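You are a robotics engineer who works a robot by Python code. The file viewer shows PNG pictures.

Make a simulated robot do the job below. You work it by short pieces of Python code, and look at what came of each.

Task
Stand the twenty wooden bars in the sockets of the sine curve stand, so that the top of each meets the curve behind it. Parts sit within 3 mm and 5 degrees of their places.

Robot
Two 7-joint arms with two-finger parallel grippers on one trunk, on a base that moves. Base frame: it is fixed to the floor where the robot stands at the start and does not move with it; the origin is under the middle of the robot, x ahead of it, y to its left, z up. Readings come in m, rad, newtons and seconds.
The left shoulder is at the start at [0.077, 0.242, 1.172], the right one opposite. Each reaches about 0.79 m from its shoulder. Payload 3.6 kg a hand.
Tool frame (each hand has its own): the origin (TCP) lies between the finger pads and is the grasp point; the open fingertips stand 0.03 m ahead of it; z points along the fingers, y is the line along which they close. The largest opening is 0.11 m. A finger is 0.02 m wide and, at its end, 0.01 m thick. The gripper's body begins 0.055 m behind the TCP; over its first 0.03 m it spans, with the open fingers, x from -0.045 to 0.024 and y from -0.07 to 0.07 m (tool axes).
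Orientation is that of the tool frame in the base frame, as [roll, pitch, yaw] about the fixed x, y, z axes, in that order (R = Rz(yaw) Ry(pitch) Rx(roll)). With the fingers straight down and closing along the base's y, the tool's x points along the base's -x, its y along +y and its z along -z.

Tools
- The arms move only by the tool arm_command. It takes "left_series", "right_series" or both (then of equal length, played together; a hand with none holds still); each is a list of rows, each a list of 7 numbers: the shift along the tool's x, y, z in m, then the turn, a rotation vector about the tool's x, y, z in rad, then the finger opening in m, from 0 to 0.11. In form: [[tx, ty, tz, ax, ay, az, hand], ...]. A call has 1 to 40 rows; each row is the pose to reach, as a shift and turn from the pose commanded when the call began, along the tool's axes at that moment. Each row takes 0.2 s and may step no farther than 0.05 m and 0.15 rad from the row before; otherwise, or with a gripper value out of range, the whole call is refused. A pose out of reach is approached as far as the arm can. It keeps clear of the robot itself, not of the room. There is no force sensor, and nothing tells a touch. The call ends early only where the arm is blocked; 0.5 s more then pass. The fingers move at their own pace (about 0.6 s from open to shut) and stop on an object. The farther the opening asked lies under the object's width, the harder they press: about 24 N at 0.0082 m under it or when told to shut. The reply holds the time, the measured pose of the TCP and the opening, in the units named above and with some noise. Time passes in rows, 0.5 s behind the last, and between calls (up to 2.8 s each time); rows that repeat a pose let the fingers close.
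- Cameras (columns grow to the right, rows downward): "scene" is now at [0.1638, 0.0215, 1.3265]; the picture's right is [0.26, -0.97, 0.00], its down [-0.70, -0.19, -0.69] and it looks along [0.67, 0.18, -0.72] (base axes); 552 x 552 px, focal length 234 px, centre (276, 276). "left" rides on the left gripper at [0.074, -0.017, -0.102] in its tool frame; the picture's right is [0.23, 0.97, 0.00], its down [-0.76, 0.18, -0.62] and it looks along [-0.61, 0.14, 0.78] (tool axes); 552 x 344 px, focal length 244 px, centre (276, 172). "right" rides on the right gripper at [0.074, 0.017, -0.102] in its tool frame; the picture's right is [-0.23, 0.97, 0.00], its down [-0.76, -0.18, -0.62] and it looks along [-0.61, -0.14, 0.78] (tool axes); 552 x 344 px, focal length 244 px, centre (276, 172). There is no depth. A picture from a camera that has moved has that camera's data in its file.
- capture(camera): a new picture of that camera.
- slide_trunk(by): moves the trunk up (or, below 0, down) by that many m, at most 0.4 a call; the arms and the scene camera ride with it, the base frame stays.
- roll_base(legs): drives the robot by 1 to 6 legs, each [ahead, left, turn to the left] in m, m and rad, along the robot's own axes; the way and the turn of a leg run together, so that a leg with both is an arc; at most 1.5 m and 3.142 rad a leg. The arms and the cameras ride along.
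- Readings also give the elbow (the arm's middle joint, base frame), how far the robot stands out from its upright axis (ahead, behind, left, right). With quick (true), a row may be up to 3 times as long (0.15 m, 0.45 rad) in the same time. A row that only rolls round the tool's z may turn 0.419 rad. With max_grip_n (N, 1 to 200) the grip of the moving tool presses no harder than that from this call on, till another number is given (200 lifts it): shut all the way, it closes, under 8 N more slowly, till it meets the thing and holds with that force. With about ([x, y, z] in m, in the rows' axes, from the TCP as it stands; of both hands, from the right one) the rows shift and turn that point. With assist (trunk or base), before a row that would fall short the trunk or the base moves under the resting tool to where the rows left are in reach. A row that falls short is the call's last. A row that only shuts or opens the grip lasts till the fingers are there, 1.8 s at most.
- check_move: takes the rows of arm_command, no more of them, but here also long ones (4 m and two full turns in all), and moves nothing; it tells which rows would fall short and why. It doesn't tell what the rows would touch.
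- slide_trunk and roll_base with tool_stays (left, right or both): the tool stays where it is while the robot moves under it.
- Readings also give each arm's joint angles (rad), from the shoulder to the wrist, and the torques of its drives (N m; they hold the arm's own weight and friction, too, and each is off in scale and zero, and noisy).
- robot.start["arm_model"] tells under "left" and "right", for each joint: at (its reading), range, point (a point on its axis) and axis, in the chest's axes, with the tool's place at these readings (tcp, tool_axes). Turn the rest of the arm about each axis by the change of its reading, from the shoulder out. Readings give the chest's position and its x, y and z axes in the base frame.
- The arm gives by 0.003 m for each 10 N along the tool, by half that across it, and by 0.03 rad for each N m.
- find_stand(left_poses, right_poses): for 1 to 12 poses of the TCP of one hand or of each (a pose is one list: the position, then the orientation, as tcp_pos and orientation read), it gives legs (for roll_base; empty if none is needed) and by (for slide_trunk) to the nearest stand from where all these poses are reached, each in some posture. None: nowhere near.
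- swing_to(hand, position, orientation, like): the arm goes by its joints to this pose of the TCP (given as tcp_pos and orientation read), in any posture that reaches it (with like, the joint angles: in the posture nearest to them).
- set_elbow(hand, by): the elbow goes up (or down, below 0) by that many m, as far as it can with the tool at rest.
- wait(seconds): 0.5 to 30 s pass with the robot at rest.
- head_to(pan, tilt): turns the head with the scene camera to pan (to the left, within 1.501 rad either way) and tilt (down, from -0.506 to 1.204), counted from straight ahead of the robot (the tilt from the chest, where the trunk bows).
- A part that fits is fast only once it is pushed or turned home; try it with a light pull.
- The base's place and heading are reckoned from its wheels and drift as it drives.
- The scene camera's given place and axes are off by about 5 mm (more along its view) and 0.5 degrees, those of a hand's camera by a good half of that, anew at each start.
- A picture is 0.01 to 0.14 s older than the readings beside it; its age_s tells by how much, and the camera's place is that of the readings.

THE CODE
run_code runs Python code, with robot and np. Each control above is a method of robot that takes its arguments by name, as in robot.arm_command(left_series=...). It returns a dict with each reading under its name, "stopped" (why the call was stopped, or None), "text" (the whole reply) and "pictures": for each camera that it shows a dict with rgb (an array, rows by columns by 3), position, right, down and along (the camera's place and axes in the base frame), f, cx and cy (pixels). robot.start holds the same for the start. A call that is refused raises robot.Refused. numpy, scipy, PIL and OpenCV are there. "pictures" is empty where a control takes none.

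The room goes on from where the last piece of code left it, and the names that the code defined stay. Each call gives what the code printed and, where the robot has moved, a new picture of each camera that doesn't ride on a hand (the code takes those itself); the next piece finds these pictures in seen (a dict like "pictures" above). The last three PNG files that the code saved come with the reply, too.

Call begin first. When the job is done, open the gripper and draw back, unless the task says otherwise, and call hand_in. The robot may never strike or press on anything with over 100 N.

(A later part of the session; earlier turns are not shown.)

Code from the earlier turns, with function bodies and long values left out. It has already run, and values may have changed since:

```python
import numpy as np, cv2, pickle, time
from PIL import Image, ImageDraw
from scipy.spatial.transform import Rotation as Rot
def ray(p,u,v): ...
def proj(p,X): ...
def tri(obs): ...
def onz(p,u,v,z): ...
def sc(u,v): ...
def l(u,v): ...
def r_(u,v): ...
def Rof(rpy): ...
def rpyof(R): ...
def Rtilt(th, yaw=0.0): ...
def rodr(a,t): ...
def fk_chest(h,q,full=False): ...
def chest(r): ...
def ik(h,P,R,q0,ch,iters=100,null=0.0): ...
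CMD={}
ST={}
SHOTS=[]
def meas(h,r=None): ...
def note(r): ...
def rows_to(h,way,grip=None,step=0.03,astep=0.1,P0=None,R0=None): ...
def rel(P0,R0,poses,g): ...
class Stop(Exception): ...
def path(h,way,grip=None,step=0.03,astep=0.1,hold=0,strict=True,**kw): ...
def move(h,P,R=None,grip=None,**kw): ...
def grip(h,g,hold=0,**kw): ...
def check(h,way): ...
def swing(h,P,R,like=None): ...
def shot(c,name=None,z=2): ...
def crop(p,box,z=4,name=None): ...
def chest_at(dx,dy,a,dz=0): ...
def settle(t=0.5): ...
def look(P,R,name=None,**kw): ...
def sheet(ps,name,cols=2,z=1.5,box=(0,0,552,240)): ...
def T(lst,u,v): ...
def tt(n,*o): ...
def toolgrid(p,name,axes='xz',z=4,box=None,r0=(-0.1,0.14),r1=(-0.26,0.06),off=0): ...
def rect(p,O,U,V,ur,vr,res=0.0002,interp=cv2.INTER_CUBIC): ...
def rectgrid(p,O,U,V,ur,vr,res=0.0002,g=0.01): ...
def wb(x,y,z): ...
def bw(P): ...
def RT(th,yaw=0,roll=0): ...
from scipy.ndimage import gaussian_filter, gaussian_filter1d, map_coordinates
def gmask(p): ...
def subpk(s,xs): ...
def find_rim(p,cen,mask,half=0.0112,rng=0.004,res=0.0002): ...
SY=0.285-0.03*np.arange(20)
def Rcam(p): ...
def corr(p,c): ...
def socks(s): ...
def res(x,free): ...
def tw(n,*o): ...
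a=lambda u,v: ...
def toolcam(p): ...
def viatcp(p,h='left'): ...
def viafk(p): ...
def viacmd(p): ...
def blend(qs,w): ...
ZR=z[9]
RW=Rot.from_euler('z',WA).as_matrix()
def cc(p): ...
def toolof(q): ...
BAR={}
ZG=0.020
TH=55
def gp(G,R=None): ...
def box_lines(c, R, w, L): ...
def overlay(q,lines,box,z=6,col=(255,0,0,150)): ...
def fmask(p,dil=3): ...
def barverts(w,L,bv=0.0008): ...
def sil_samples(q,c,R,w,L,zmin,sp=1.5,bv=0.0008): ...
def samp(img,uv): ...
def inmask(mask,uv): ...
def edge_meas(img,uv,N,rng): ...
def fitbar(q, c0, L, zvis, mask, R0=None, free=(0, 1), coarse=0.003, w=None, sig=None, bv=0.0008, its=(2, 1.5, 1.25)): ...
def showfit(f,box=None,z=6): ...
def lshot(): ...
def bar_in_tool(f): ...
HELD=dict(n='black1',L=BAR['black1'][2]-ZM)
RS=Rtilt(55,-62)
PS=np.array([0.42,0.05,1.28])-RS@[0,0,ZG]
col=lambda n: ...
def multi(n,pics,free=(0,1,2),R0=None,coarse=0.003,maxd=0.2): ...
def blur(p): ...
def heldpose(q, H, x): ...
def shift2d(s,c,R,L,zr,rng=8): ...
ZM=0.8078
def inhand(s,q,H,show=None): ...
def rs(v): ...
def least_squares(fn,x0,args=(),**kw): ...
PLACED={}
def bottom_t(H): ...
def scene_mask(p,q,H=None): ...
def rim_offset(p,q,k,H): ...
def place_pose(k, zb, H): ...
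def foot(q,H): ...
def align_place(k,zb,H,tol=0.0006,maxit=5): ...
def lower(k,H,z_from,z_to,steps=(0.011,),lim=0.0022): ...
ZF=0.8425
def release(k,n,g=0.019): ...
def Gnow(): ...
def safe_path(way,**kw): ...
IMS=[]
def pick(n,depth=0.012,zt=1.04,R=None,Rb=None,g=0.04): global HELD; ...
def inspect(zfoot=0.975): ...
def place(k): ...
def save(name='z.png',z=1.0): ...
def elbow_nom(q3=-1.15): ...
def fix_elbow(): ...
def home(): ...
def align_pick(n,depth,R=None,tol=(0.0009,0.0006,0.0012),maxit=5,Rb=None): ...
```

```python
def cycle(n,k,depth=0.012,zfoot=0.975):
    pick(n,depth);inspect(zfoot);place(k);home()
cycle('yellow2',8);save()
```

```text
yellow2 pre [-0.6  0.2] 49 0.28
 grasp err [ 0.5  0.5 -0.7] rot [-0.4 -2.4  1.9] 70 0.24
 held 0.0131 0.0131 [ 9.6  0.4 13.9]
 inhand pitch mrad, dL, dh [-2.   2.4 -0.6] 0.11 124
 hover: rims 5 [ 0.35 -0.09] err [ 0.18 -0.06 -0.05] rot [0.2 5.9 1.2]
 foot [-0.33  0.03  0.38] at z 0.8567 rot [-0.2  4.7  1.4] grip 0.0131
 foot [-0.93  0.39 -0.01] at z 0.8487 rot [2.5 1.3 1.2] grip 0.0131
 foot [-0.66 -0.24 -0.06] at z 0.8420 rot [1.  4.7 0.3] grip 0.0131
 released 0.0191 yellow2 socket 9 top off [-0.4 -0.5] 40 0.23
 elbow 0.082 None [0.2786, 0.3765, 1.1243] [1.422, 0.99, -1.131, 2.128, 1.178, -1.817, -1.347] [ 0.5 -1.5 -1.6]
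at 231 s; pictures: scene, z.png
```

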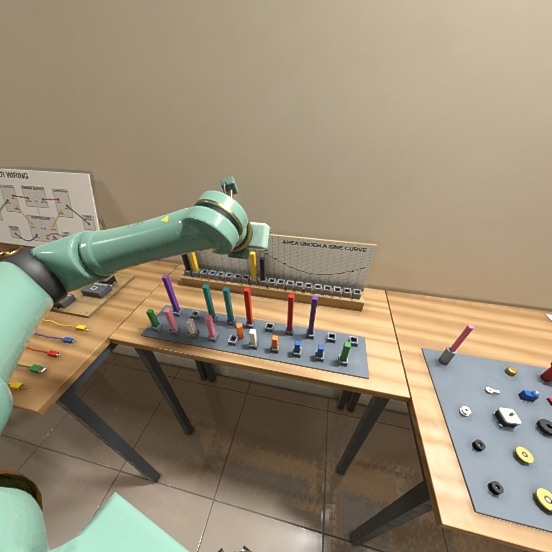

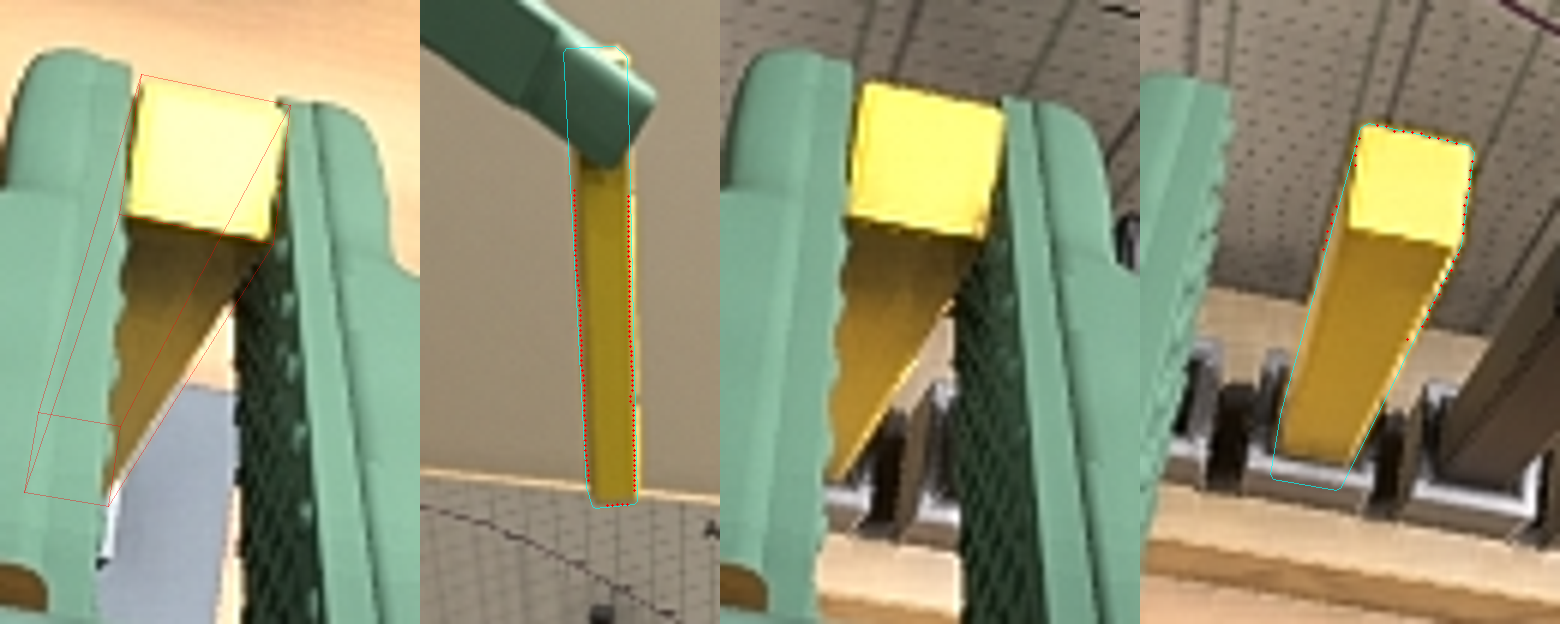

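```python
def inspect(zfoot=0.975):
    H=HELD;G=Gnow();zt=zfoot+H['L']-0.008
    way=[gp([max(G[0],-0.155) if zfoot<0.95 else G[0],G[1],zt])]
    if zt<1.1:way.append(gp([-0.13,G[1]*0.7,1.12]))
    way.append((PS,RS));safe_path(way,step=0.04,astep=0.13);settle()
    s=shot('scene');p,q=lshot();x,mad,n_,im=inhand(s,q,H);IMS.append(im[:624])
    print(' inhand pitch mrad, dL, dh',np.round(x[:3]*1000,1),round(mad,2),n_)
    if abs(x[0])>0.04 or abs(x[1])>0.0035 or abs(x[2])>0.002 or mad>0.4: save();print('unexpected');raise Stop()
    a_=x[0] if abs(x[0])>0.007 else x[0]/2
    Ry=Rot.from_euler('y',a_).as_matrix();Gt=np.array([0,H['c'][1],ZG]);H['c']=Gt+Ry@(H['c']-Gt);H['R']=Ry@H['R']
cycle('teal1',2);cycle('teal2',7);save(z=0.8)
```

```text
teal1 pre [-0.9 -0.2] 51 0.17
 grasp err [ 0.5  0.2 -0.2] rot [-0.7 -5.  -0.7] 71 0.16
 held 0.0129 0.0129 [ 9.9  0.4 13.6]
 inhand pitch mrad, dL, dh [ 0.4  0.8 -0.4] 0.14 140
 hover: rims 2 [-0.63  0.72] err [ 0.32  0.21 -0.75] rot [-0.2  4.4 -1.8]
 foot [-0.64  0.68 -0.77] at z 0.8574 rot [ 1.6  0.2 -0.1] grip 0.0129
 foot [-0.97  0.22 -1.3 ] at z 0.8494 rot [ 0.4  2.3 -0.8] grip 0.0129
 foot [-0.11 -0.63  0.31] at z 0.8420 rot [2.8 2.3 0.4] grip 0.0129
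 released 0.0187 teal1 socket 3 top off [-0.9  0.1] 40 0.36
teal2 pre [-0.4  0.3] 49 0.14
 grasp err [0.2 0.8 0. ] rot [ 0.2 -0.8 -0.4] 71 0.17
 grasp err [-0.1 -0.2 -0.4] rot [ 1.9 -1.2 -0.7] 71 0.17
 held 0.0129 0.0129 [ 9.4  0.4 13.2]
 inhand pitch mrad, dL, dh [ 4.6  1.5 -0.9] 0.14 140
 hover: rims 5 [-0.47  0.07] err [0.69 0.12 1.67] rot [1.8 6.3 2.4]
 hover: rims 5 [-0.3  0.6] err [-0.26  0.19 -0.16] rot [-3.7 -3.8  2.2]
 foot [0.65 0.31 4.81] at z 0.8568 rot [-0.1 -8.7  3.3] grip 0.0129
held up
Traceback (most recent call last):
  File "code46", line 12, in <module>
    cycle('teal1',2);cycle('teal2',7);save(z=0.8)
                     ~~~~~^^^^^^^^^^^
  File "code45", line 3, in cycle
    pick(n,depth);inspect(zfoot);place(k);home()
                                 ~~~~~^^^
  File "code40", line 47, in place
    qs=lower(k,H,foot(q,H)[0][2],ZF-0.0005,steps=(0.012,0.020),lim=0.0025)
  File "code37", line 8, in lower
    print('held up');move('left',P0,step=0.004);raise Stop()
                                                ^^^^^^^^^^^^
Stop
at 278 s; pictures: scene
```

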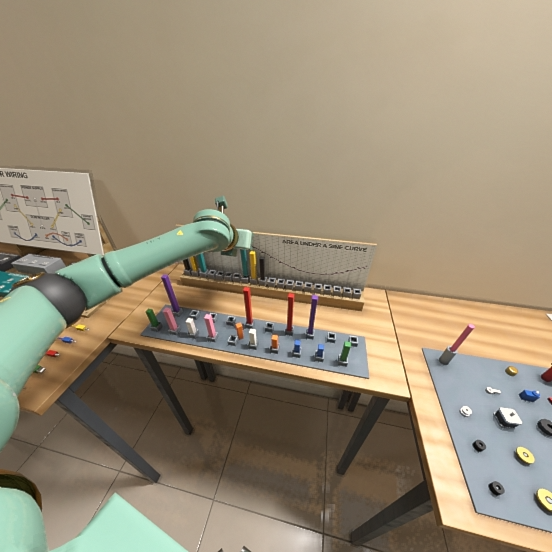

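```python
save('a.png',0.8)
p,q=lshot();print(foot(q,HELD))
last=[x for x in SHOTS if x['cam']=='left'][-4:]
ims=[]
for x in last:
    qq=cc(x);Pt,Rt=toolof(qq)
    ims.append(np.array(overlay(qq,box_lines(Pt+Rt@HELD['c'],Rt@HELD['R'],0.014,HELD['L'])[:4]+box_lines(Pt+Rt@HELD['c'],Rt@HELD['R'],0.014,HELD['L'])[8:],(240,105,300,205),7,(255,0,0,120))))
Image.fromarray(np.hstack(ims)).save('z.png')
print(ST['r']['left_joint angles'],ST['r']['left_elbow'])
```

```text
(array([0.0011, 0.0751, 0.8696]), array([-0.0038, -0.0037,  0.0018]))
[1.204, 0.937, -0.995, 1.595, 0.887, -1.218, -1.883] [0.2759, 0.3645, 1.0785]
at 278 s; pictures: a.png, z.png
```

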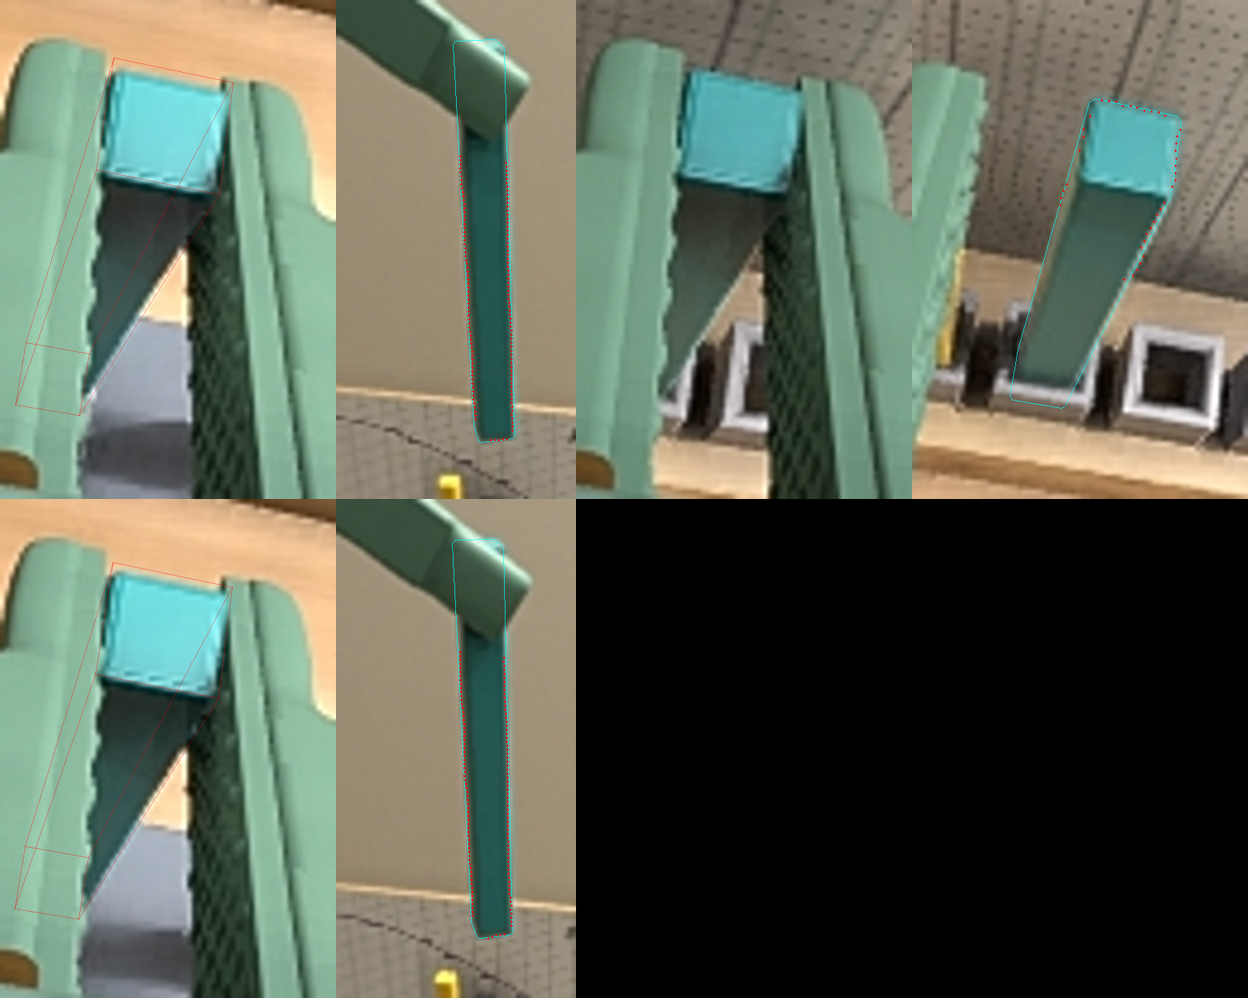

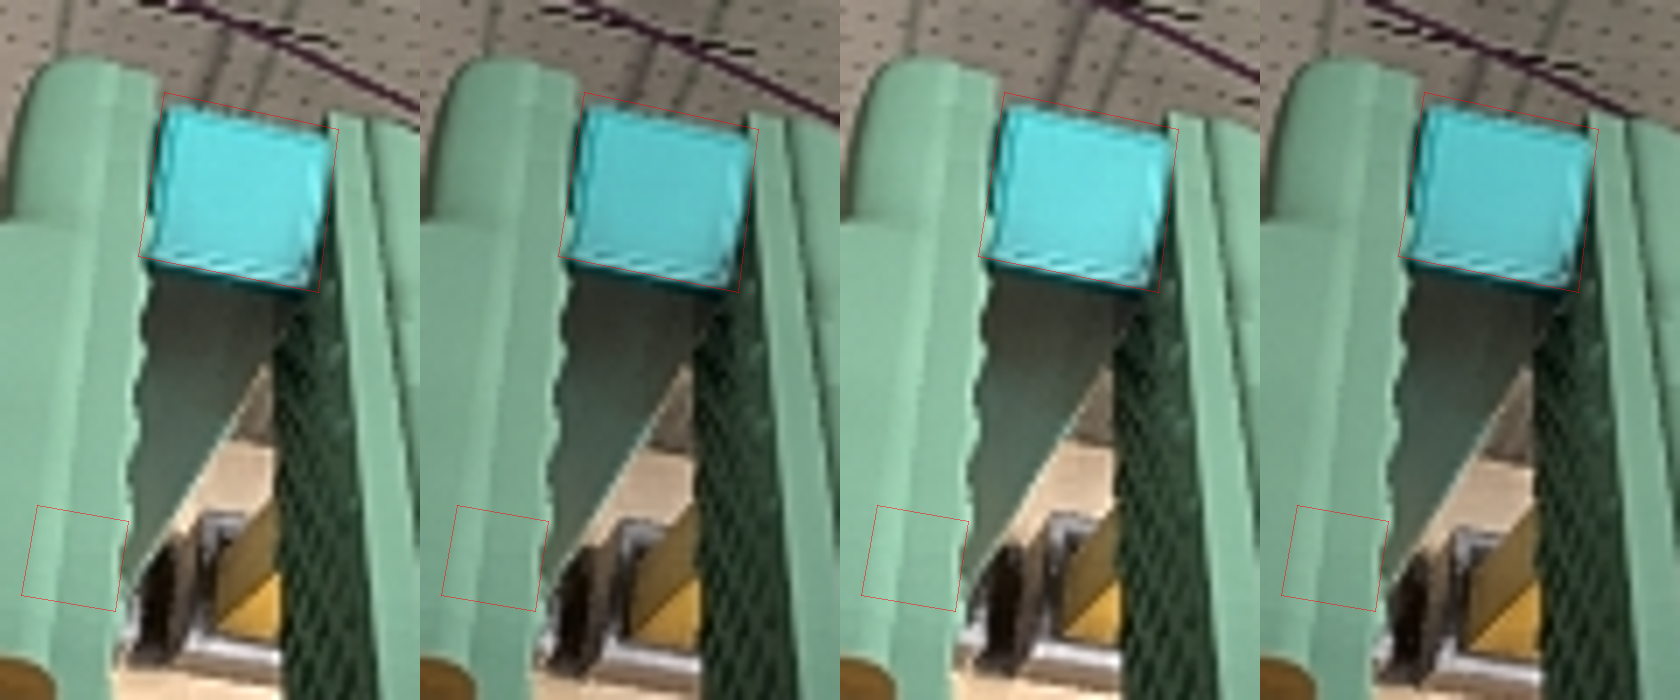

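```python
def align_place(k,zb,H,bias,tol=0.0006,maxit=5):
    for it in range(maxit):
        p,q=lshot();o=rim_offset(p,q,k,H);off=np.median(o,0) if len(o)>=2 else np.zeros(2)
        b,er=foot(q,H);e=np.r_[off[0]+bias[0],SY[k]+off[1]+bias[1],zb]-b
        print(' hover: rims',len(o),np.round(off*1000,2),'err',np.round(e*1000,2),'rot',np.round(er*1000,1))
        if np.abs(e).max()>0.006 or np.abs(off).max()>0.002:print('large error');raise Stop()
        if (np.abs(e[:2])<tol).all() and np.abs(er).max()<0.012 or it==maxit-1:break
        P0,R0=CMD['left'];B0=P0+R0@bottom_t(H)
        R1=Rot.from_rotvec(-0.4*RW@er).as_matrix()@R0 if np.abs(er).max()>0.01 else R0
        move('left',B0+0.7*RW@e-R1@bottom_t(H),R1);settle()
    return p,q,e,off
def insert(k,biases=((-0.0004,0),(-0.0012,0),(0.0005,0))):
    H=HELD
    for bias in biases:
        p,q,e,off=align_place(k,ZR+0.004,H,bias)
        if np.abs(e[:2]).max()>0.0012: print('not aligned');raise Stop()
        z0=foot(q,H)[0][2];P0,R0=CMD['left'];ok=True;qs=[]
        for z in(ZR-0.005,ZR-0.013,ZF-0.0005):
            move('left',P0+[0,0,z-z0],step=0.0025,hold=1);p,q=lshot();b,er=foot(q,H);qs.append(q)
            print(' foot',np.round((b-[0,SY[k],z])*1000,2),'at z %.4f'%z,'rot',np.round(er*1000,1),'grip',ST['r']['left_gripper_width'])
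            if b[2]-z>0.0025: ok=False;break
        if ok:break
        print(' HELD UP');move('left',P0,step=0.004);settle()
    else: raise Stop()
    IMS.append(np.array(crop(qs[-1],(240,105,310,209),6)))
    q1,f=release(k,H['n']);uv=proj(f['q'],f['c']);IMS.append(showfit(f,(int(uv[0]-45),int(uv[1]-30),int(uv[0]+25),int(uv[1]+74))))
def place(k):
    H=HELD;P,R=place_pose(k,ZR+0.004,H);P=P+RW@[-0.0004,0,0]
    safe_path([(wb(-0.10,SY[k],1.17),R,0.04),(P+[0,0,0.10],R,0.03),(P+[0,0,0.02],R,0.02),(P,R,0.006)],astep=0.13);settle()
    insert(k)
P0,R0=CMD['left'];move('left',P0+RW@[-0.001,0,-0.002]);settle()
insert(7,((-0.0006,0),));home();save()
```

```text
hover: rims 5 [-1.07  0.17] err [-1.02  0.29  0.41] rot [-3.8 -3.3  1.7]
 hover: rims 5 [-1.21  0.17] err [ 0.01  0.19 -1.17] rot [-3.1 -3.1  1.3]
 foot [-0.02  0.67  3.09] at z 0.8576 rot [ -2.2 -13.5   2.8] grip 0.0129
 HELD UP
Traceback (most recent call last):
  File "code48", line 33, in <module>
    insert(7,((-0.0006,0),));home();save()
    ~~~~~~^^^^^^^^^^^^^^^^^^
  File "code48", line 25, in insert
    else: raise Stop()
          ^^^^^^^^^^^^
Stop
at 284 s; pictures: scene
```

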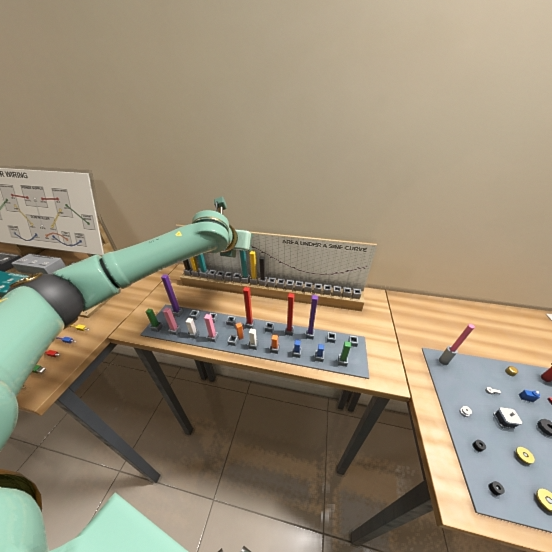

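```python
JAM=[x for x in SHOTS if x['cam']=='left'][-3:]
for x in last+JAM:
    qq=cc(x);o=rim_offset(x,qq,7,HELD);b,er=foot(qq,HELD);print(x['id'],'rel',np.round((b-np.r_[np.median(o,0)+[0,SY[7]],ZR])*1000,2),np.round(o.T*1000,1).tolist(),np.round(er*1000,1))
P0,R0=CMD['left']
safe_path([(P0+[0,0,0.03],R0,0.01),(P0+RW@[-0.04,0.05,0.06],R0,0.02)]);settle();p,q=lshot()
rectgrid(q,wb(0,SY[7],ZR),RW[:,1],RW[:,0],(0.05,-0.05),(0.02,-0.02),0.0001,0.005).save('z.png')
safe_path([(wb(-0.10,SY[7],1.17),R0,0.04),(PS,RS)],step=0.04,astep=0.13);settle()
SC2=[(shot('scene'),lshot()[1])];ims=[]
for G,yaw,th in(([0.42,0.0,1.29],-70,55),([0.44,0.10,1.29],-55,55),([0.42,0.05,1.28],-62,55)):
    R=Rtilt(th,yaw);safe_path([(np.array(G)-R@[0,0,ZG],R)]);settle();SC2.append((shot('scene'),lshot()[1]))
for s,q in SC2:
    x,mad,n_,im=inhand(s,q,HELD);ims.append(im);print(np.round(x*1000,2),round(mad,2),'foot dx',round((x[0]*0.119+x[2])*1000,2))
Image.fromarray(np.hstack(ims)).save('a.png')
```

```text
127 rel [-0.69 -0.12  4.33] [[-0.2, -0.6, -0.7, -0.5, -0.4], [0.1, 0.1, 0.2, -0.3, -0.5]] [1.8 6.3 2.4]
128 rel [ 0.26 -0.19  6.16] [[-0.0, -0.3, -0.4, -0.3, -0.3], [0.6, 0.6, 0.7, 0.0, 0.0]] [-3.7 -3.8  2.2]
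129 rel [ 1.    0.36 -1.03] [[0.0, -0.3, -0.4, -0.3, -0.3], [-0.0, -0.0, 0.2, -0.5, -0.6]] [-0.1 -8.7  3.3]
130 rel [ 1.72 -0.59  6.97] [[-0.3, -0.5, -0.8, -0.6, -0.6], [0.7, 0.7, 0.9, 0.2, 0.1]] [-3.8 -3.7  1.8]
131 rel [ 0.42 -0.29  3.59] [[-0.7, -1.0, -1.2, -1.1, -1.1], [-0.3, -0.1, 0.2, 0.7, 0.8]] [-3.8 -3.3  1.7]
132 rel [-0.61 -0.19  5.17] [[-0.8, -1.1, -1.2, -1.3, -1.4], [0.1, 0.2, 0.4, 0.2, 0.2]] [-3.1 -3.1  1.3]
133 rel [ 0.21  0.31 -1.91] [[-0.1, -0.4, -0.4, -0.2, -0.2], [0.1, 0.2, 0.5, 0.5, 0.4]] [ -2.2 -13.5   2.8]
[ 2.28  1.   -0.98  0.  ] 0.14 foot dx -0.71
[ 3.71  1.11 -0.83  0.  ] 0.16 foot dx -0.39
[-0.17  3.06 -1.01  0.  ] 0.12 foot dx -1.03
[ 0.94  1.85 -0.16  0.  ] 0.14 foot dx -0.05
at 294 s; pictures: scene, z.png, a.png
```

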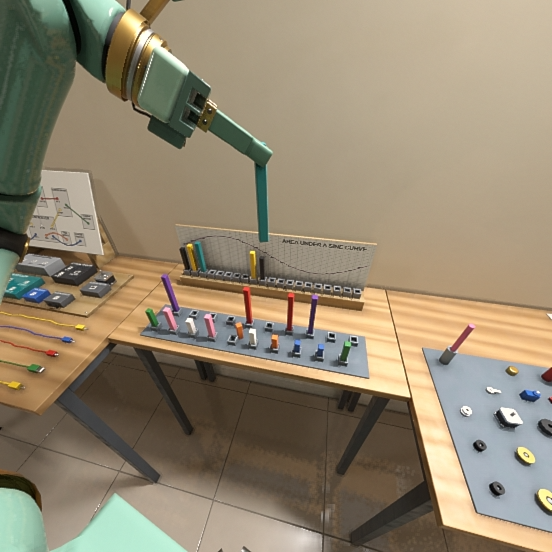

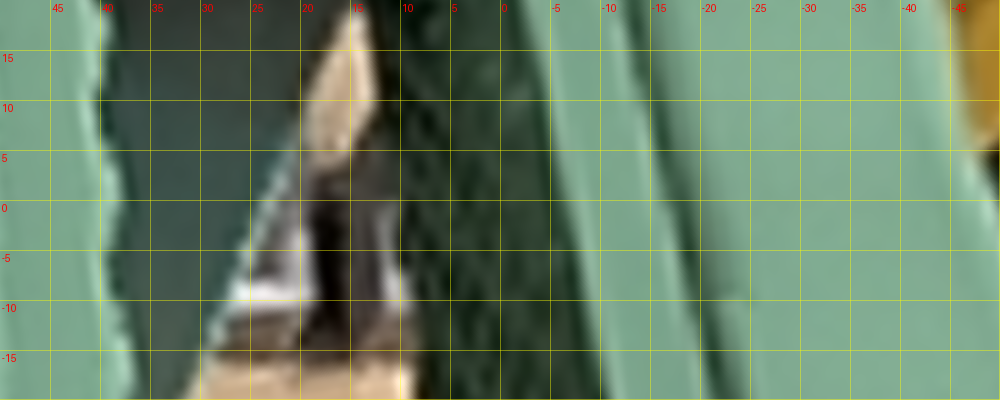

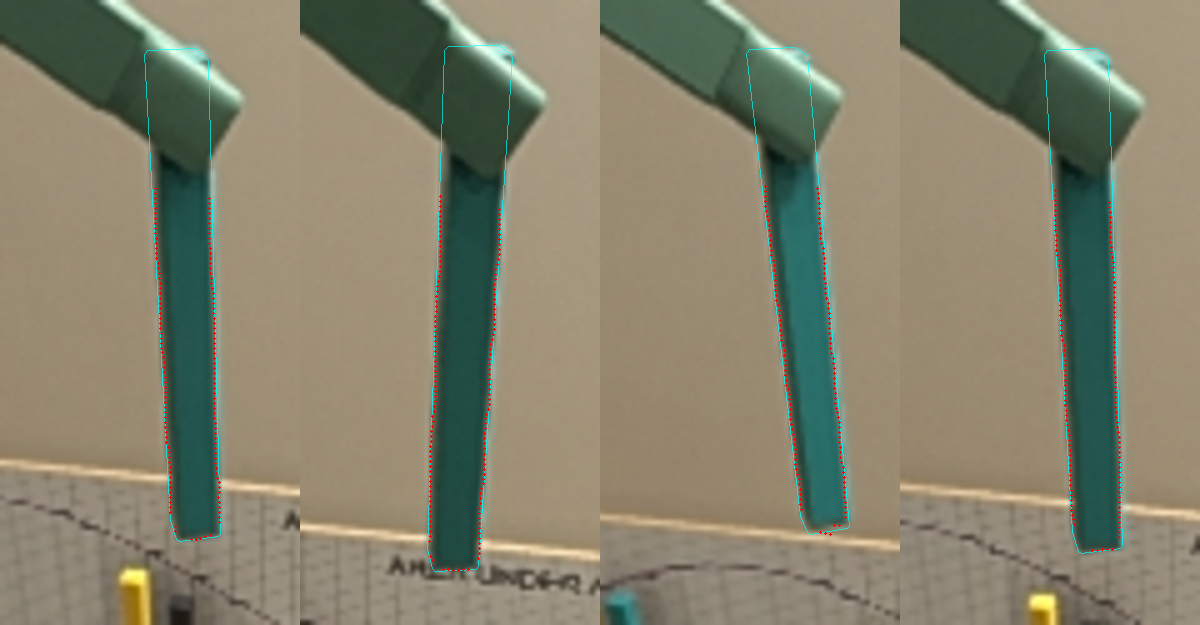

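```python
def rel_foot(k,H):
    p,q=lshot();o=rim_offset(p,q,k,H);b,er=foot(q,H);off=np.median(o,0) if len(o)>=2 else np.zeros(2)
    return b-np.r_[off+[0,SY[k]],ZR],er,q
k=7;H=HELD
P,R=place_pose(k,ZR+0.004,H);P=P+RW@[-0.0006,0.0008,0]
safe_path([(wb(-0.10,SY[k],1.17),R,0.04),(P+[0,0,0.10],R,0.03),(P+[0,0,0.02],R,0.02),(P,R,0.006)],astep=0.13);settle()
p,q,e,off=align_place(k,ZR+0.004,H,(-0.0002,0.0006),tol=0.0004)
z0=foot(q,H)[0][2];PH,RH=CMD['left']
for z in(0.001,-0.001,-0.003,-0.005):
    move('left',PH+[0,0,ZR+z-z0],step=0.001,hold=1);b,er,q=rel_foot(k,H);print(z,np.round(b*1000,2),np.round(er*1000,1))
    if b[2]-z>0.002:print('held');break
```

```text
hover: rims 5 [0.06 0.49] err [ 1.59 -0.42 -0.82] rot [-3.1  3.7  2.4]
 hover: rims 4 [-0.5 -0.1] err [-0.84  0.23  0.97] rot [-3.5  4.3  1.1]
 hover: rims 4 [-0.34 -0.15] err [-0.1  -0.59  0.83] rot [-3.7  4.5  1.6]
 hover: rims 5 [0.44 0.31] err [ 0.55  0.01 -1.18] rot [-2.7  3.1  2.3]
 hover: rims 5 [-0.38 -0.08] err [-0.03 -0.04 -0.09] rot [-3.4  4.   1.7]
0.001 [0.29 0.46 2.24] [-2.8  4.   1.3]
-0.001 [ 0.67  0.26 -0.3 ] [-2.8  4.5  2.3]
-0.003 [ 0.43  0.72 -2.96] [1.7 4.3 2. ]
-0.005 [ 0.12  0.77 -4.59] [-0.5  3.8  3.1]
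at 306 s; pictures: scene
```

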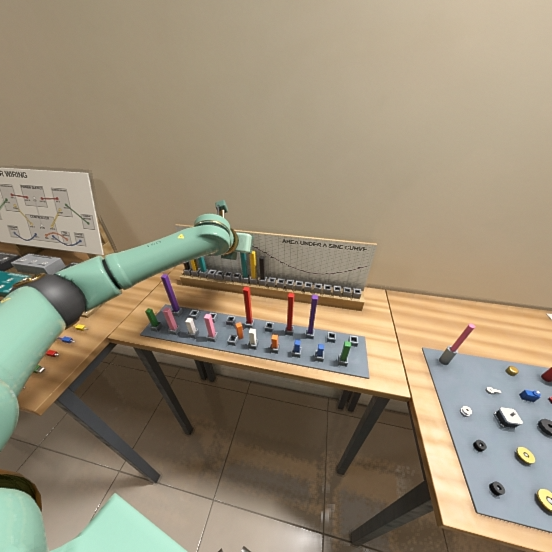

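```python
for dy in(0,0.0013,0,-0.0013,-0.002,0):
    move('left',PH+RW@[0,dy,ZR-0.009-z0],step=0.002,hold=2);b,er,q=rel_foot(k,H);print(dy,np.round(b*1000,2),np.round(er*1000,1),np.round(bw(toolof(q)[0])*1000,2))
```

```text
0 [ 0.15  0.67 -9.29] [0.4 1.2 3.4] [-16.07  76.49 984.65]
0.0013 [ 0.33  1.22 -8.99] [-4.6  1.1  0.7] [-16.41  76.88 984.94]
0 [ 0.05  0.36 -8.72] [-1.3 -0.6  2.7] [-15.46  75.97 985.18]
-0.0013 [ 0.17  0.33 -8.87] [5.2 2.9 2.9] [-15.93  74.64 985.09]
-0.002 [ 0.18  0.25 -8.86] [4.3 3.3 2.2] [-15.87  74.66 985.11]
0 [ 0.49  0.17 -9.58] [-1.3  4.2  1.1] [-15.38  75.62 984.4 ]
at 311 s; pictures: scene
```

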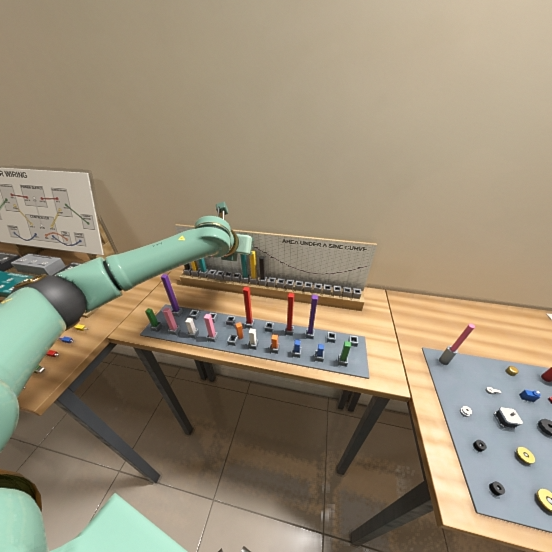

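```python
move('left',PH+RW@[0,0.0002,ZF-0.0005-z0],step=0.0025,hold=1);b,er,q=rel_foot(k,H);print(np.round(b*1000,2),np.round(er*1000,1))
assert b[2]<-0.018
IMS.append(np.array(crop(q,(240,105,310,209),6)))
q1,f=release(k,H['n']);uv=proj(f['q'],f['c']);IMS.append(showfit(f,(int(uv[0]-45),int(uv[1]-30),int(uv[0]+25),int(uv[1]+74))))
home();save()
def rim_off(p,q,k,H):
    # offset of the stand in this picture at socket k; a height error shows as a slope along y
    m=scene_mask(p,q,H);o=[]
    for j in range(max(0,k-6),min(20,k+7)):
        if j in PLACED:continue
        f=find_rim(q,wb(0,SY[j],ZR),m,half=0.0113,rng=0.003)
        if f:o.append(np.r_[(bw(f[0])-[0,SY[j],ZR])[:2],SY[j]-SY[k]])
    if len(o)==0:return np.array([-0.0003,0.0001]),0
    o=np.array(o);o=o[np.abs(o[:,:2]-np.median(o[:,:2],0)).max(1)<0.001];s=0.0002;out=[]
    for ax,pr,sl in((0,-0.0003,0.001),(1,0.0001,0.002)):
        A_=np.r_[np.c_[np.ones(len(o)),o[:,2]]/s,[[1/0.0005,0],[0,1/sl]]];b_=np.r_[o[:,ax]/s,pr/0.0005,0]
        out.append(np.linalg.lstsq(A_,b_,rcond=None)[0][0])
    return np.array(out),len(o)
def rel_foot(k,H):
    p,q=lshot();off,n_=rim_off(p,q,k,H);b,er=foot(q,H)
    if np.abs(off).max()>0.002:print('stand off',off);raise Stop()
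    return b-np.r_[off+[0,SY[k]],ZR],er,q,n_
def ybias(H): return 0.00015+0.00055*H['L']/0.131
def insert(k,biases=((0.0001,0),(0.0001,0.0004),(-0.0005,-0.0003))):
    H=HELD;fm=lambda b,er:'%s rot %s'%(np.round(b*1000,1),np.round(er*1000).astype(int))
    for bias in biases:
        tg=np.array([bias[0],bias[1]+ybias(H),0.003])
        for it in range(6):
            b,er,q,n_=rel_foot(k,H);e=tg-b;print(' hover',fm(b,er),'rims',n_)
            if np.abs(e).max()>0.006:print('large error');raise Stop()
            if (np.abs(e[:2])<[0.0005,0.0004]).all() and np.abs(er).max()<0.012 or it==5:break
            P0,R0=CMD['left'];B0=P0+R0@bottom_t(H)
            R1=Rot.from_rotvec(-0.4*RW@er).as_matrix()@R0 if np.abs(er).max()>0.01 else R0
            move('left',B0+RW@(e*[0.6,0.6,0.4])-R1@bottom_t(H),R1);settle()
        if np.abs(e[:2]).max()>0.0012: print('not aligned');raise Stop()
        z0=b[2];P0,R0=CMD['left'];P0=P0+RW@[0.4*e[0],0.4*e[1],0];ok=True
        for z,st in((-0.002,0.001),(-0.0045,0.001),(-0.012,0.002),(ZF-ZR-0.0005,0.002)):
            move('left',P0+[0,0,z-z0],step=st,hold=1);b,er,q,n_=rel_foot(k,H)
            print('  to %.1f:'%(z*1000),fm(b,er))
            if b[2]-z>(0.002 if z>-0.01 else 0.0025): ok=False;break
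        if ok:break
        print(' HELD UP');move('left',P0,step=0.004);settle()
    else: raise Stop()
    IMS.append(np.array(crop(q,(240,105,310,209),6)))
    q1,f=release(k,H['n']);uv=proj(f['q'],f['c']);IMS.append(showfit(f,(int(uv[0]-45),int(uv[1]-30),int(uv[0]+25),int(uv[1]+74))))
def place(k):
    H=HELD;P,R=place_pose(k,ZR+0.0035,H);P=P+RW@[-0.0002,ybias(H),0]
    safe_path([(wb(-0.10,SY[k],1.17),R,0.04),(P+[0,0,0.10],R,0.03),(P+[0,0,0.02],R,0.02),(P,R,0.006)],astep=0.13);settle()
    insert(k)
```

```text
[  0.14   0.46 -20.33] [-3.4 -0.3  2.5]
 released 0.0191 teal2 socket 8 top off [-0.5  0.1] 37 0.31
 elbow 0.022 None [0.2791, 0.3698, 1.1249] [1.422, 0.993, -1.121, 2.135, 1.183, -1.826, -1.344] [-1.3  1.   1. ]
at 317 s; pictures: scene, z.png
```

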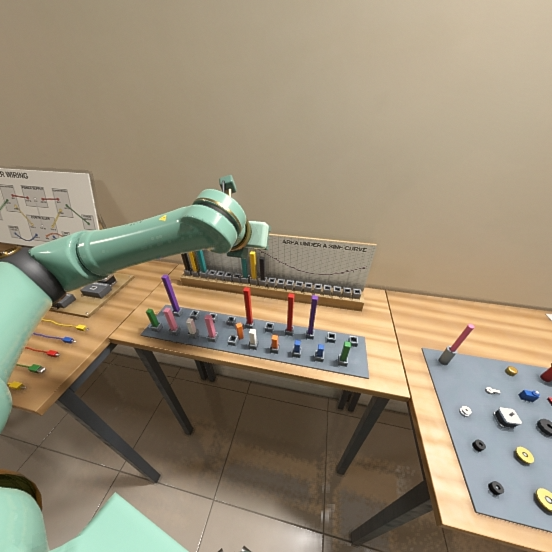

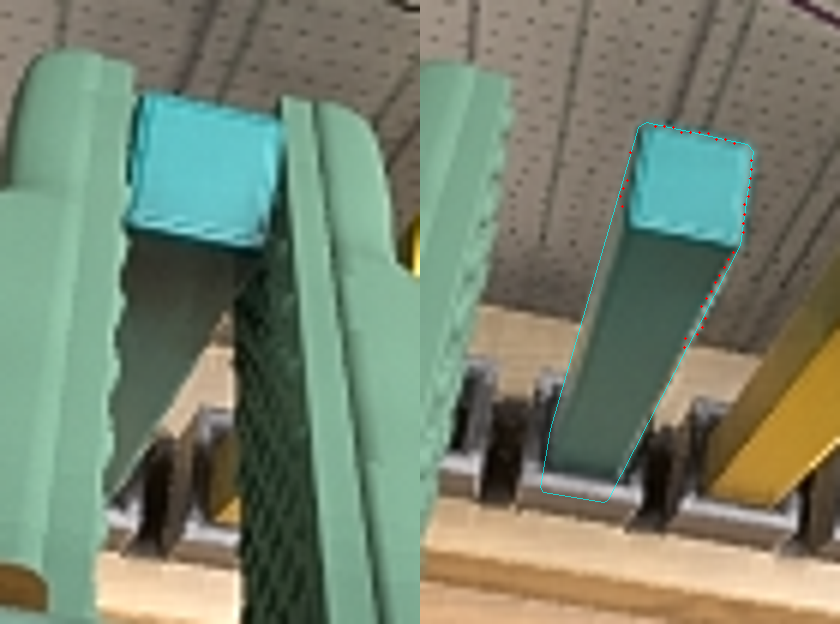

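```python
def find_front(q,cen,mask,res=0.0002):
    cs=proj(q,cen+np.array([[a_,b_,0] for a_ in(-.0135,-0.0085) for b_ in(-.013,-0.005,0.005,.013)])@RW.T)
    if inmask(mask,cs).any():return None
    im,us,vs=rect(q,cen,RW[:,0],RW[:,1],(-0.018,0.0),(-0.018,0.01801),res);b=im[...,2].astype(float)
    g=gaussian_filter1d(b[np.abs(vs)<0.007].mean(0),2,order=1);sel=np.abs(us+0.0113)<0.002;k=subpk(g[sel],us[sel])
    if k is None or k[1]<2:return None
    dx=k[0]+0.0113
    g=gaussian_filter1d(b[:,(us>dx-0.0106)&(us<dx-0.0086)].mean(1),2,order=1);e=[]
    for sg in(-1,1):
        sel=np.abs(vs-sg*0.0113)<0.002;k=subpk(-sg*g[sel],vs[sel])
        if k is None or k[1]<2:return None
        e.append(k[0])
    if abs(e[1]-e[0]-0.0226)>0.001:return None
    return np.array([dx,(e[0]+e[1])/2])
hov=[x for x in SHOTS if x['cam']=='left' and x['r']['left_gripper_width']<0.015 and bw(meas('left',x['r'])[0])[0]>-0.03]
print(len(hov));dd=[]
for x in hov[::3]:
    qq=cc(x);m=fmask(x);yk=bw(meas('left',x['r'])[0])[1];k=int(np.argmin(abs(SY-yk)));row=[]
    for j in range(max(0,k-5),min(20,k+6)):
        a_=find_front(qq,wb(0,SY[j],ZR),m);f=find_rim(qq,wb(0,SY[j],ZR),m,half=0.0113,rng=0.003)
        if a_ is not None:
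            row.append('%d:%+.1f,%+.1f'%(j-k,*a_*1000))
            if f and j not in PLACED:dd.append(np.r_[j-k,(a_-(bw(f[0])-[0,SY[j],ZR])[:2])*1000])
    print(x['id'],k,' '.join(row))
dd=np.array(dd)
for j in np.unique(dd[:,0]):print(j,(dd[:,0]==j).sum(),np.round(dd[dd[:,0]==j,1:].mean(0),2),np.round(dd[dd[:,0]==j,1:].std(0),2))
```

```text
48
63 9 -5:-0.3,-0.0 -4:-0.3,-0.0 -3:-0.3,-0.1 -2:-0.9,-0.1 4:-0.4,-0.8 5:-0.4,-0.9
66 9 -5:-0.4,+0.5 -4:-0.4,+0.6 -3:-0.4,+0.8 -2:-0.5,+0.9 3:-0.5,+1.0 4:-0.5,+0.9 5:-0.5,+1.0
69 9 -5:+0.2,+0.0 -4:+0.1,-0.0 -3:+0.1,-0.1 -2:+0.0,-0.1 3:-0.1,-0.6 4:-0.1,-0.7 5:-0.1,-0.8
79 0 3:-0.8,+0.2 4:-0.8,+0.1 5:-0.8,-0.1
92 1 4:+0.0,-0.0 5:+0.0,-0.2
95 1 4:-0.3,-0.2 5:-0.3,-0.2
105 8 -5:+0.1,-0.0 -4:+0.1,+0.0 -3:+0.1,-0.1 -2:-0.3,+0.0 4:+0.2,-0.3 5:+0.3,-0.7
115 2 -2:+0.4,+1.0 4:-0.1,+0.8 5:-0.1,+0.8
118 2 -2:-1.0,-0.7 4:+0.3,-1.0 5:+0.4,-1.0
129 7 -5:+0.1,-0.0 -4:+0.1,-0.0 -3:+0.1,-0.0 -2:+0.1,+0.0 4:-0.1,-0.7 5:-0.1,-0.7
132 7 -5:-0.7,+0.0 -4:-0.7,+0.1 -3:-0.7,+0.1 -2:-0.7,+0.3 4:-1.0,+0.2 5:-1.1,-0.0
144 7 -5:-0.0,-0.2 -4:-0.1,-0.1 -3:-0.1,+0.1 -2:+0.0,+0.1 4:-0.2,-0.2 5:-0.2,-0.1
147 7 -5:+0.0,-0.2 -4:-0.1,-0.1 -3:-0.1,-0.0 -2:-0.0,-0.0 4:-0.1,-0.3 5:-0.1,-0.3
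150 7 -5:+0.8,+0.1 -4:+0.7,+0.2 -3:+0.7,+0.1 -2:+0.9,+0.1 4:+0.5,-0.4 5:+0.5,-0.4
153 7 -5:-0.2,-0.4 -4:-0.3,-0.4 -3:-0.3,-0.3 -2:-0.2,-0.2 4:-0.4,-0.5 5:-0.4,-0.5
156 7 -5:+0.1,-0.3 -4:+0.1,-0.1 -3:+0.1,-0.1 -2:+0.5,-0.1 4:-0.2,-0.7 5:-0.2,-0.8
-5.0 4 [ 0.01 -0.03] [0.02 0.02]
-4.0 11 [ 0.05 -0.  ] [0.03 0.03]
-3.0 11 [0.23 0.01] [0.14 0.05]
-2.0 4 [ 0.45 -0.14] [0.14 0.1 ]
3.0 3 [0.31 0.02] [0.04 0.06]
4.0 16 [ 0.33 -0.05] [0.08 0.1 ]
5.0 14 [ 0.29 -0.06] [0.06 0.13]
at 317 s; pictures: none, as the robot has not moved
```

```python
def rim_off(p,q,k,H):
    m=fmask(p);o=[]
    for j in range(max(0,k-6),min(20,k+7)):
        if abs(j-k)<2:continue
        f=find_front(q,wb(0,SY[j],ZR),m)
        if f is not None:o.append(np.r_[f[0]-0.00022,f[1]+0.00003,SY[j]-SY[k]])
    if len(o)==0:return np.array([-0.0003,0.0001]),0
    o=np.array(o);o=o[np.abs(o[:,:2]-np.median(o[:,:2],0)).max(1)<0.001];s=0.0002;out=[]
    for ax,pr,sl in((0,-0.0003,0.001),(1,0.0001,0.002)):
        A_=np.r_[np.c_[np.ones(len(o)),o[:,2]]/s,[[1/0.0005,0],[0,1/sl]]];b_=np.r_[o[:,ax]/s,pr/0.0005,0]
        out.append(np.linalg.lstsq(A_,b_,rcond=None)[0][0])
    return np.array(out),len(o)
cycle('red1',3);save()
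```

```text
red1 pre [ 0.1 -0.4] 50 0.15
 grasp err [-0.6  0.4 -0.8] rot [ 2.  -2.4 -2.7] 71 0.15
 held 0.0128 0.0128 [ 8.9  0.4 13.1]
 inhand pitch mrad, dL, dh [ 1.2  1.8 -0.2] 0.12 152
 hover [-0.8  0.3  3. ] rot [-1  2 -1] rims 4
 hover [0.  0.3 3.2] rot [-1  1  0] rims 4
 hover [-0.   0.3  3.2] rot [-1  1 -1] rims 4
 hover [0.3 1.4 3.7] rot [-2  1  0] rims 4
 hover [0.4 0.9 3.7] rot [-1  2 -1] rims 2
  to -2.0: [-0.2  1.2 -1.8] rot [-3  2 -1]
  to -4.5: [-0.3  1.  -4.1] rot [-1 -3  0]
  to -12.0: [ -0.1   1.1 -11.7] rot [0 1 0]
  to -20.6: [  0.    1.  -20.4] rot [ 0  0 -1]
 released 0.019 red1 socket 4 top off [-1.1 -0.3] 37 0.34
 elbow 0.023 None [0.279, 0.3719, 1.1207] [1.414, 0.993, -1.117, 2.131, 1.18, -1.822, -1.351] [ 0.  -0.   0.5]
at 348 s; pictures: scene, z.png
```

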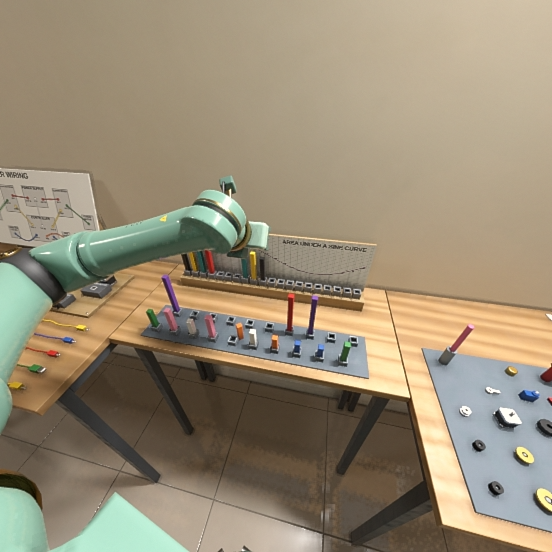

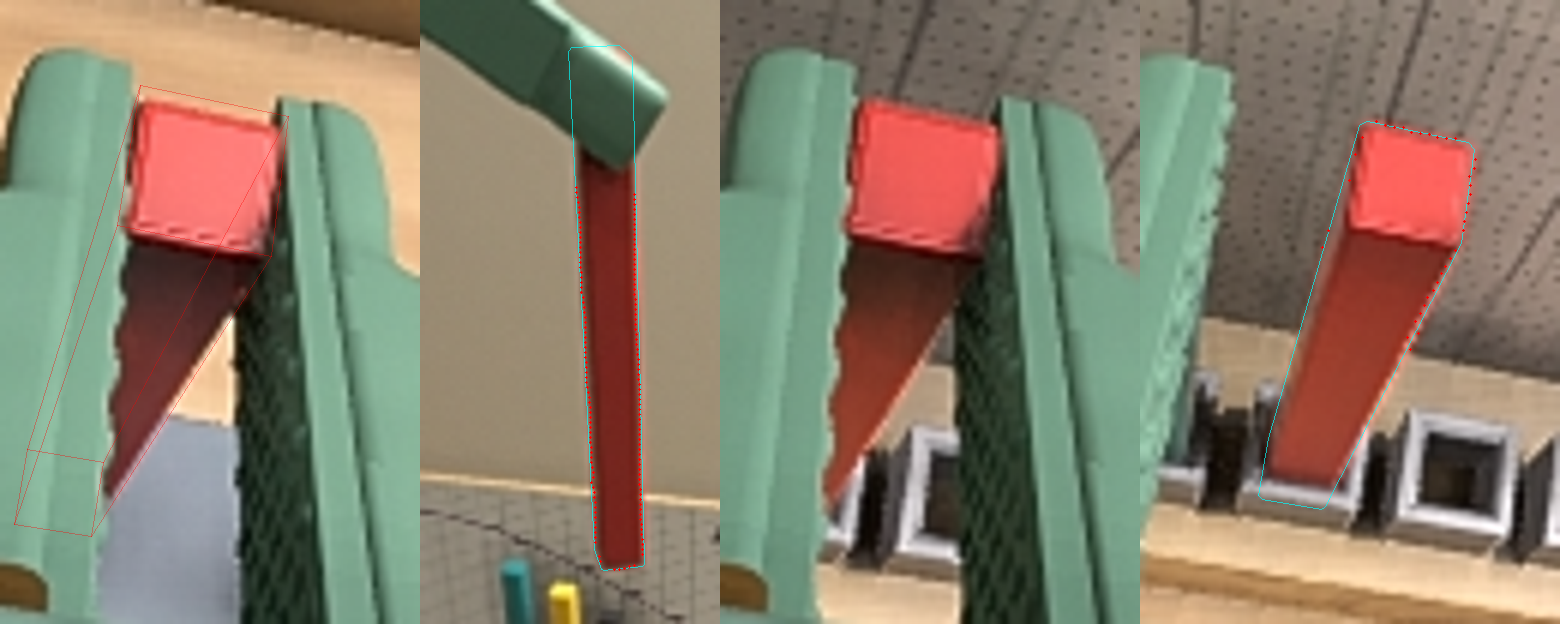

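```python
cycle('red2',6);cycle('purple1',4);save(z=0.8)
```

```text
red2 pre [0.4 0.2] 50 0.13
 grasp err [-0.3  0.9  0.2] rot [-1.4 -1.5 -2.5] 71 0.19
 grasp err [ 0.6  0.2 -0.6] rot [-1.9 -1.4 -2.7] 71 0.13
 held 0.0132 0.0132 [ 9.7  0.4 14. ]
 inhand pitch mrad, dL, dh [ 2.7  1.5 -1. ] 0.15 151
 hover [-0.9  1.4  4.5] rot [3 3 0] rims 6
 hover [-0.5  1.2  3.3] rot [3 2 0] rims 7
 hover [-0.  1.  3.] rot [4 3 0] rims 7
  to -2.0: [ 0.3  0.4 -1.5] rot [3 1 0]
  to -4.5: [ 0.5  0.7 -3.6] rot [3 1 0]
  to -12.0: [  0.6   0.6 -12.3] rot [3 3 1]
  to -20.6: [  0.9   0.6 -20.2] rot [5 2 0]
 released 0.0192 red2 socket 7 top off [-1.2  0. ] 39 0.26
 elbow 0.046 None [0.2777, 0.372, 1.1275] [1.426, 0.993, -1.136, 2.121, 1.171, -1.806, -1.351] [ 1.3 -0.5  0.4]
purple1 pre [0.4 0.3] 48 0.16
 grasp err [ 0.7  1.4 -0.4] rot [-0.3 -1.9 -0.6] 71 0.13
 grasp err [-0.5  0.2 -1. ] rot [-0.4 -0.9 -0.6] 71 0.12
 held 0.0132 0.0132 [ 8.7  0.4 13.3]
 inhand pitch mrad, dL, dh [ 3.5 -0.5 -0.1] 0.14 152
 hover [0.9 2.2 5.3] rot [-2 -3  0] rims 3
 hover [0.2 0.8 4.4] rot [-2 -3  1] rims 4
  to -2.0: [-0.7  0.4 -2.4] rot [-3 -2  0]
  to -4.5: [-0.5  0.2 -5.7] rot [-2 -1  0]
  to -12.0: [ -0.6  -0.1 -13.6] rot [-1 -1  1]
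  to -20.6: [ -0.6   0.3 -22.2] rot [-2 -2  1]
 released 0.0189 purple1 socket 5 top off [-0.8  1. ] 36 0.3
 elbow 0.025 None [0.2789, 0.3726, 1.1288] [1.456, 0.998, -1.161, 2.128, 1.185, -1.803, -1.34] [ 1.1 -0.1  2.2]
at 407 s; pictures: scene, z.png
```

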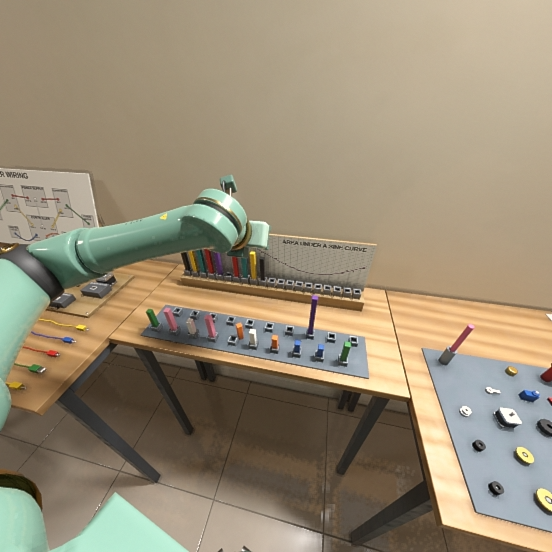

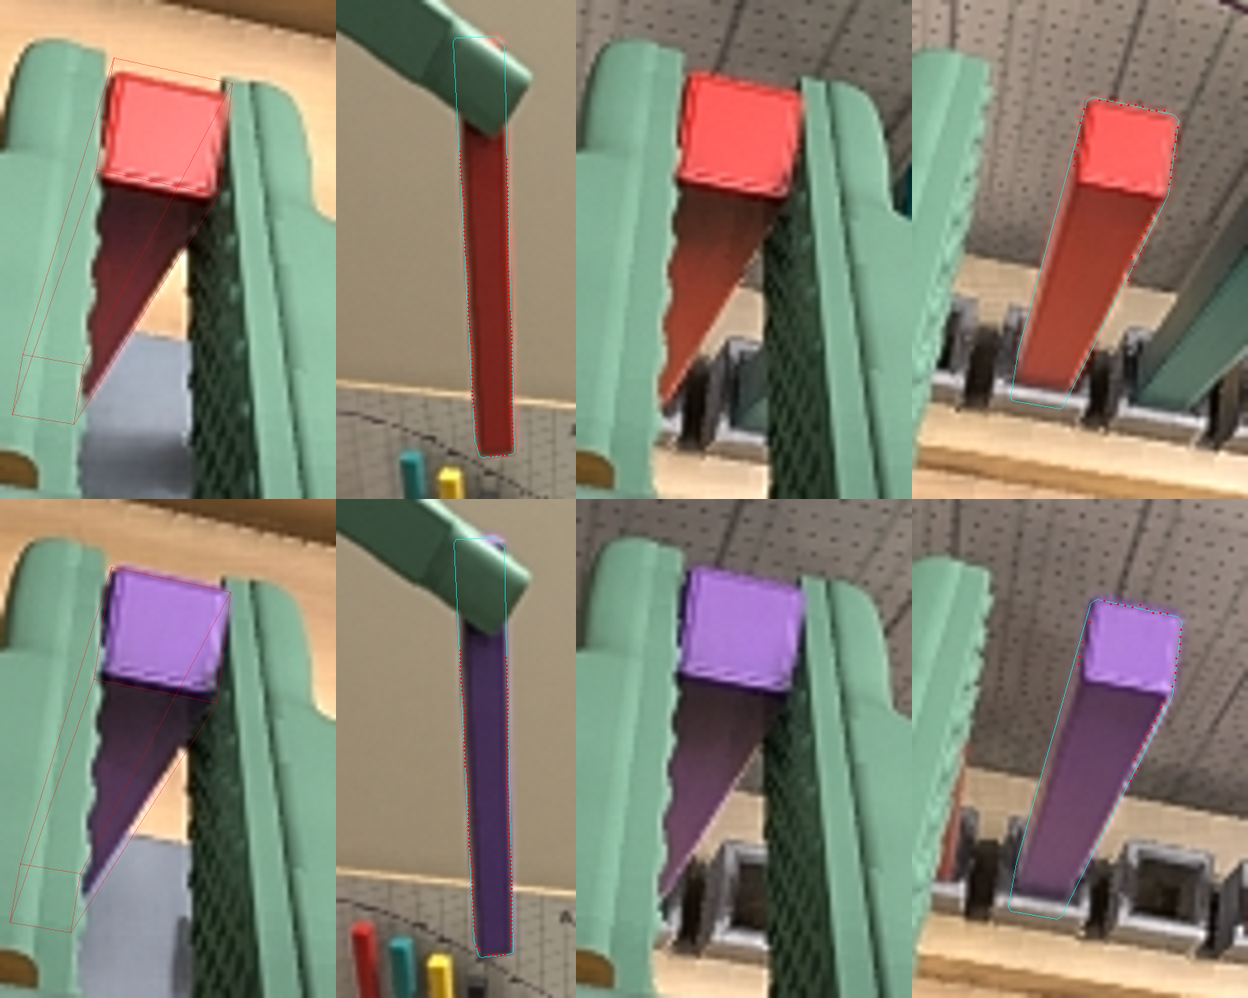

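```python
cycle('purple2',5);save()
p=look(wb(-0.17,0.15,1.05),RT(80),'left.png')
```

```text
purple2 pre [-0.4  0.7] 49 0.17
 grasp err [-1.1  0.2 -1. ] rot [ 2.2 -1.9 -0.8] 69 0.21
 grasp err [-0.3  0.5 -0.8] rot [ 2.5 -1.6 -0.2] 71 0.19
 held 0.0132 0.0132 [ 9.   0.4 13.2]
 inhand pitch mrad, dL, dh [3.8 0.9 0.3] 0.14 155
 hover [0.2 0.1 3.7] rot [-2 -1  1] rims 5
 hover [0.2 0.7 3.4] rot [-2  0  1] rims 4
  to -2.0: [-0.4  0.8 -2.4] rot [-2  0  1]
  to -4.5: [-0.5  1.  -4.3] rot [-5  1  1]
  to -12.0: [ -0.4   1.  -11.1] rot [-2  1  1]
  to -20.6: [ -0.3   1.1 -20.8] rot [-4  2  0]
 released 0.0189 purple2 socket 6 top off [-0.5  0.4] 40 0.18
 elbow 0.062 None [0.2797, 0.3734, 1.1214] [1.414, 0.995, -1.105, 2.129, 1.189, -1.822, -1.356] [-0.8  1.9  2.2]
at 439 s; pictures: scene, z.png, left.png
```

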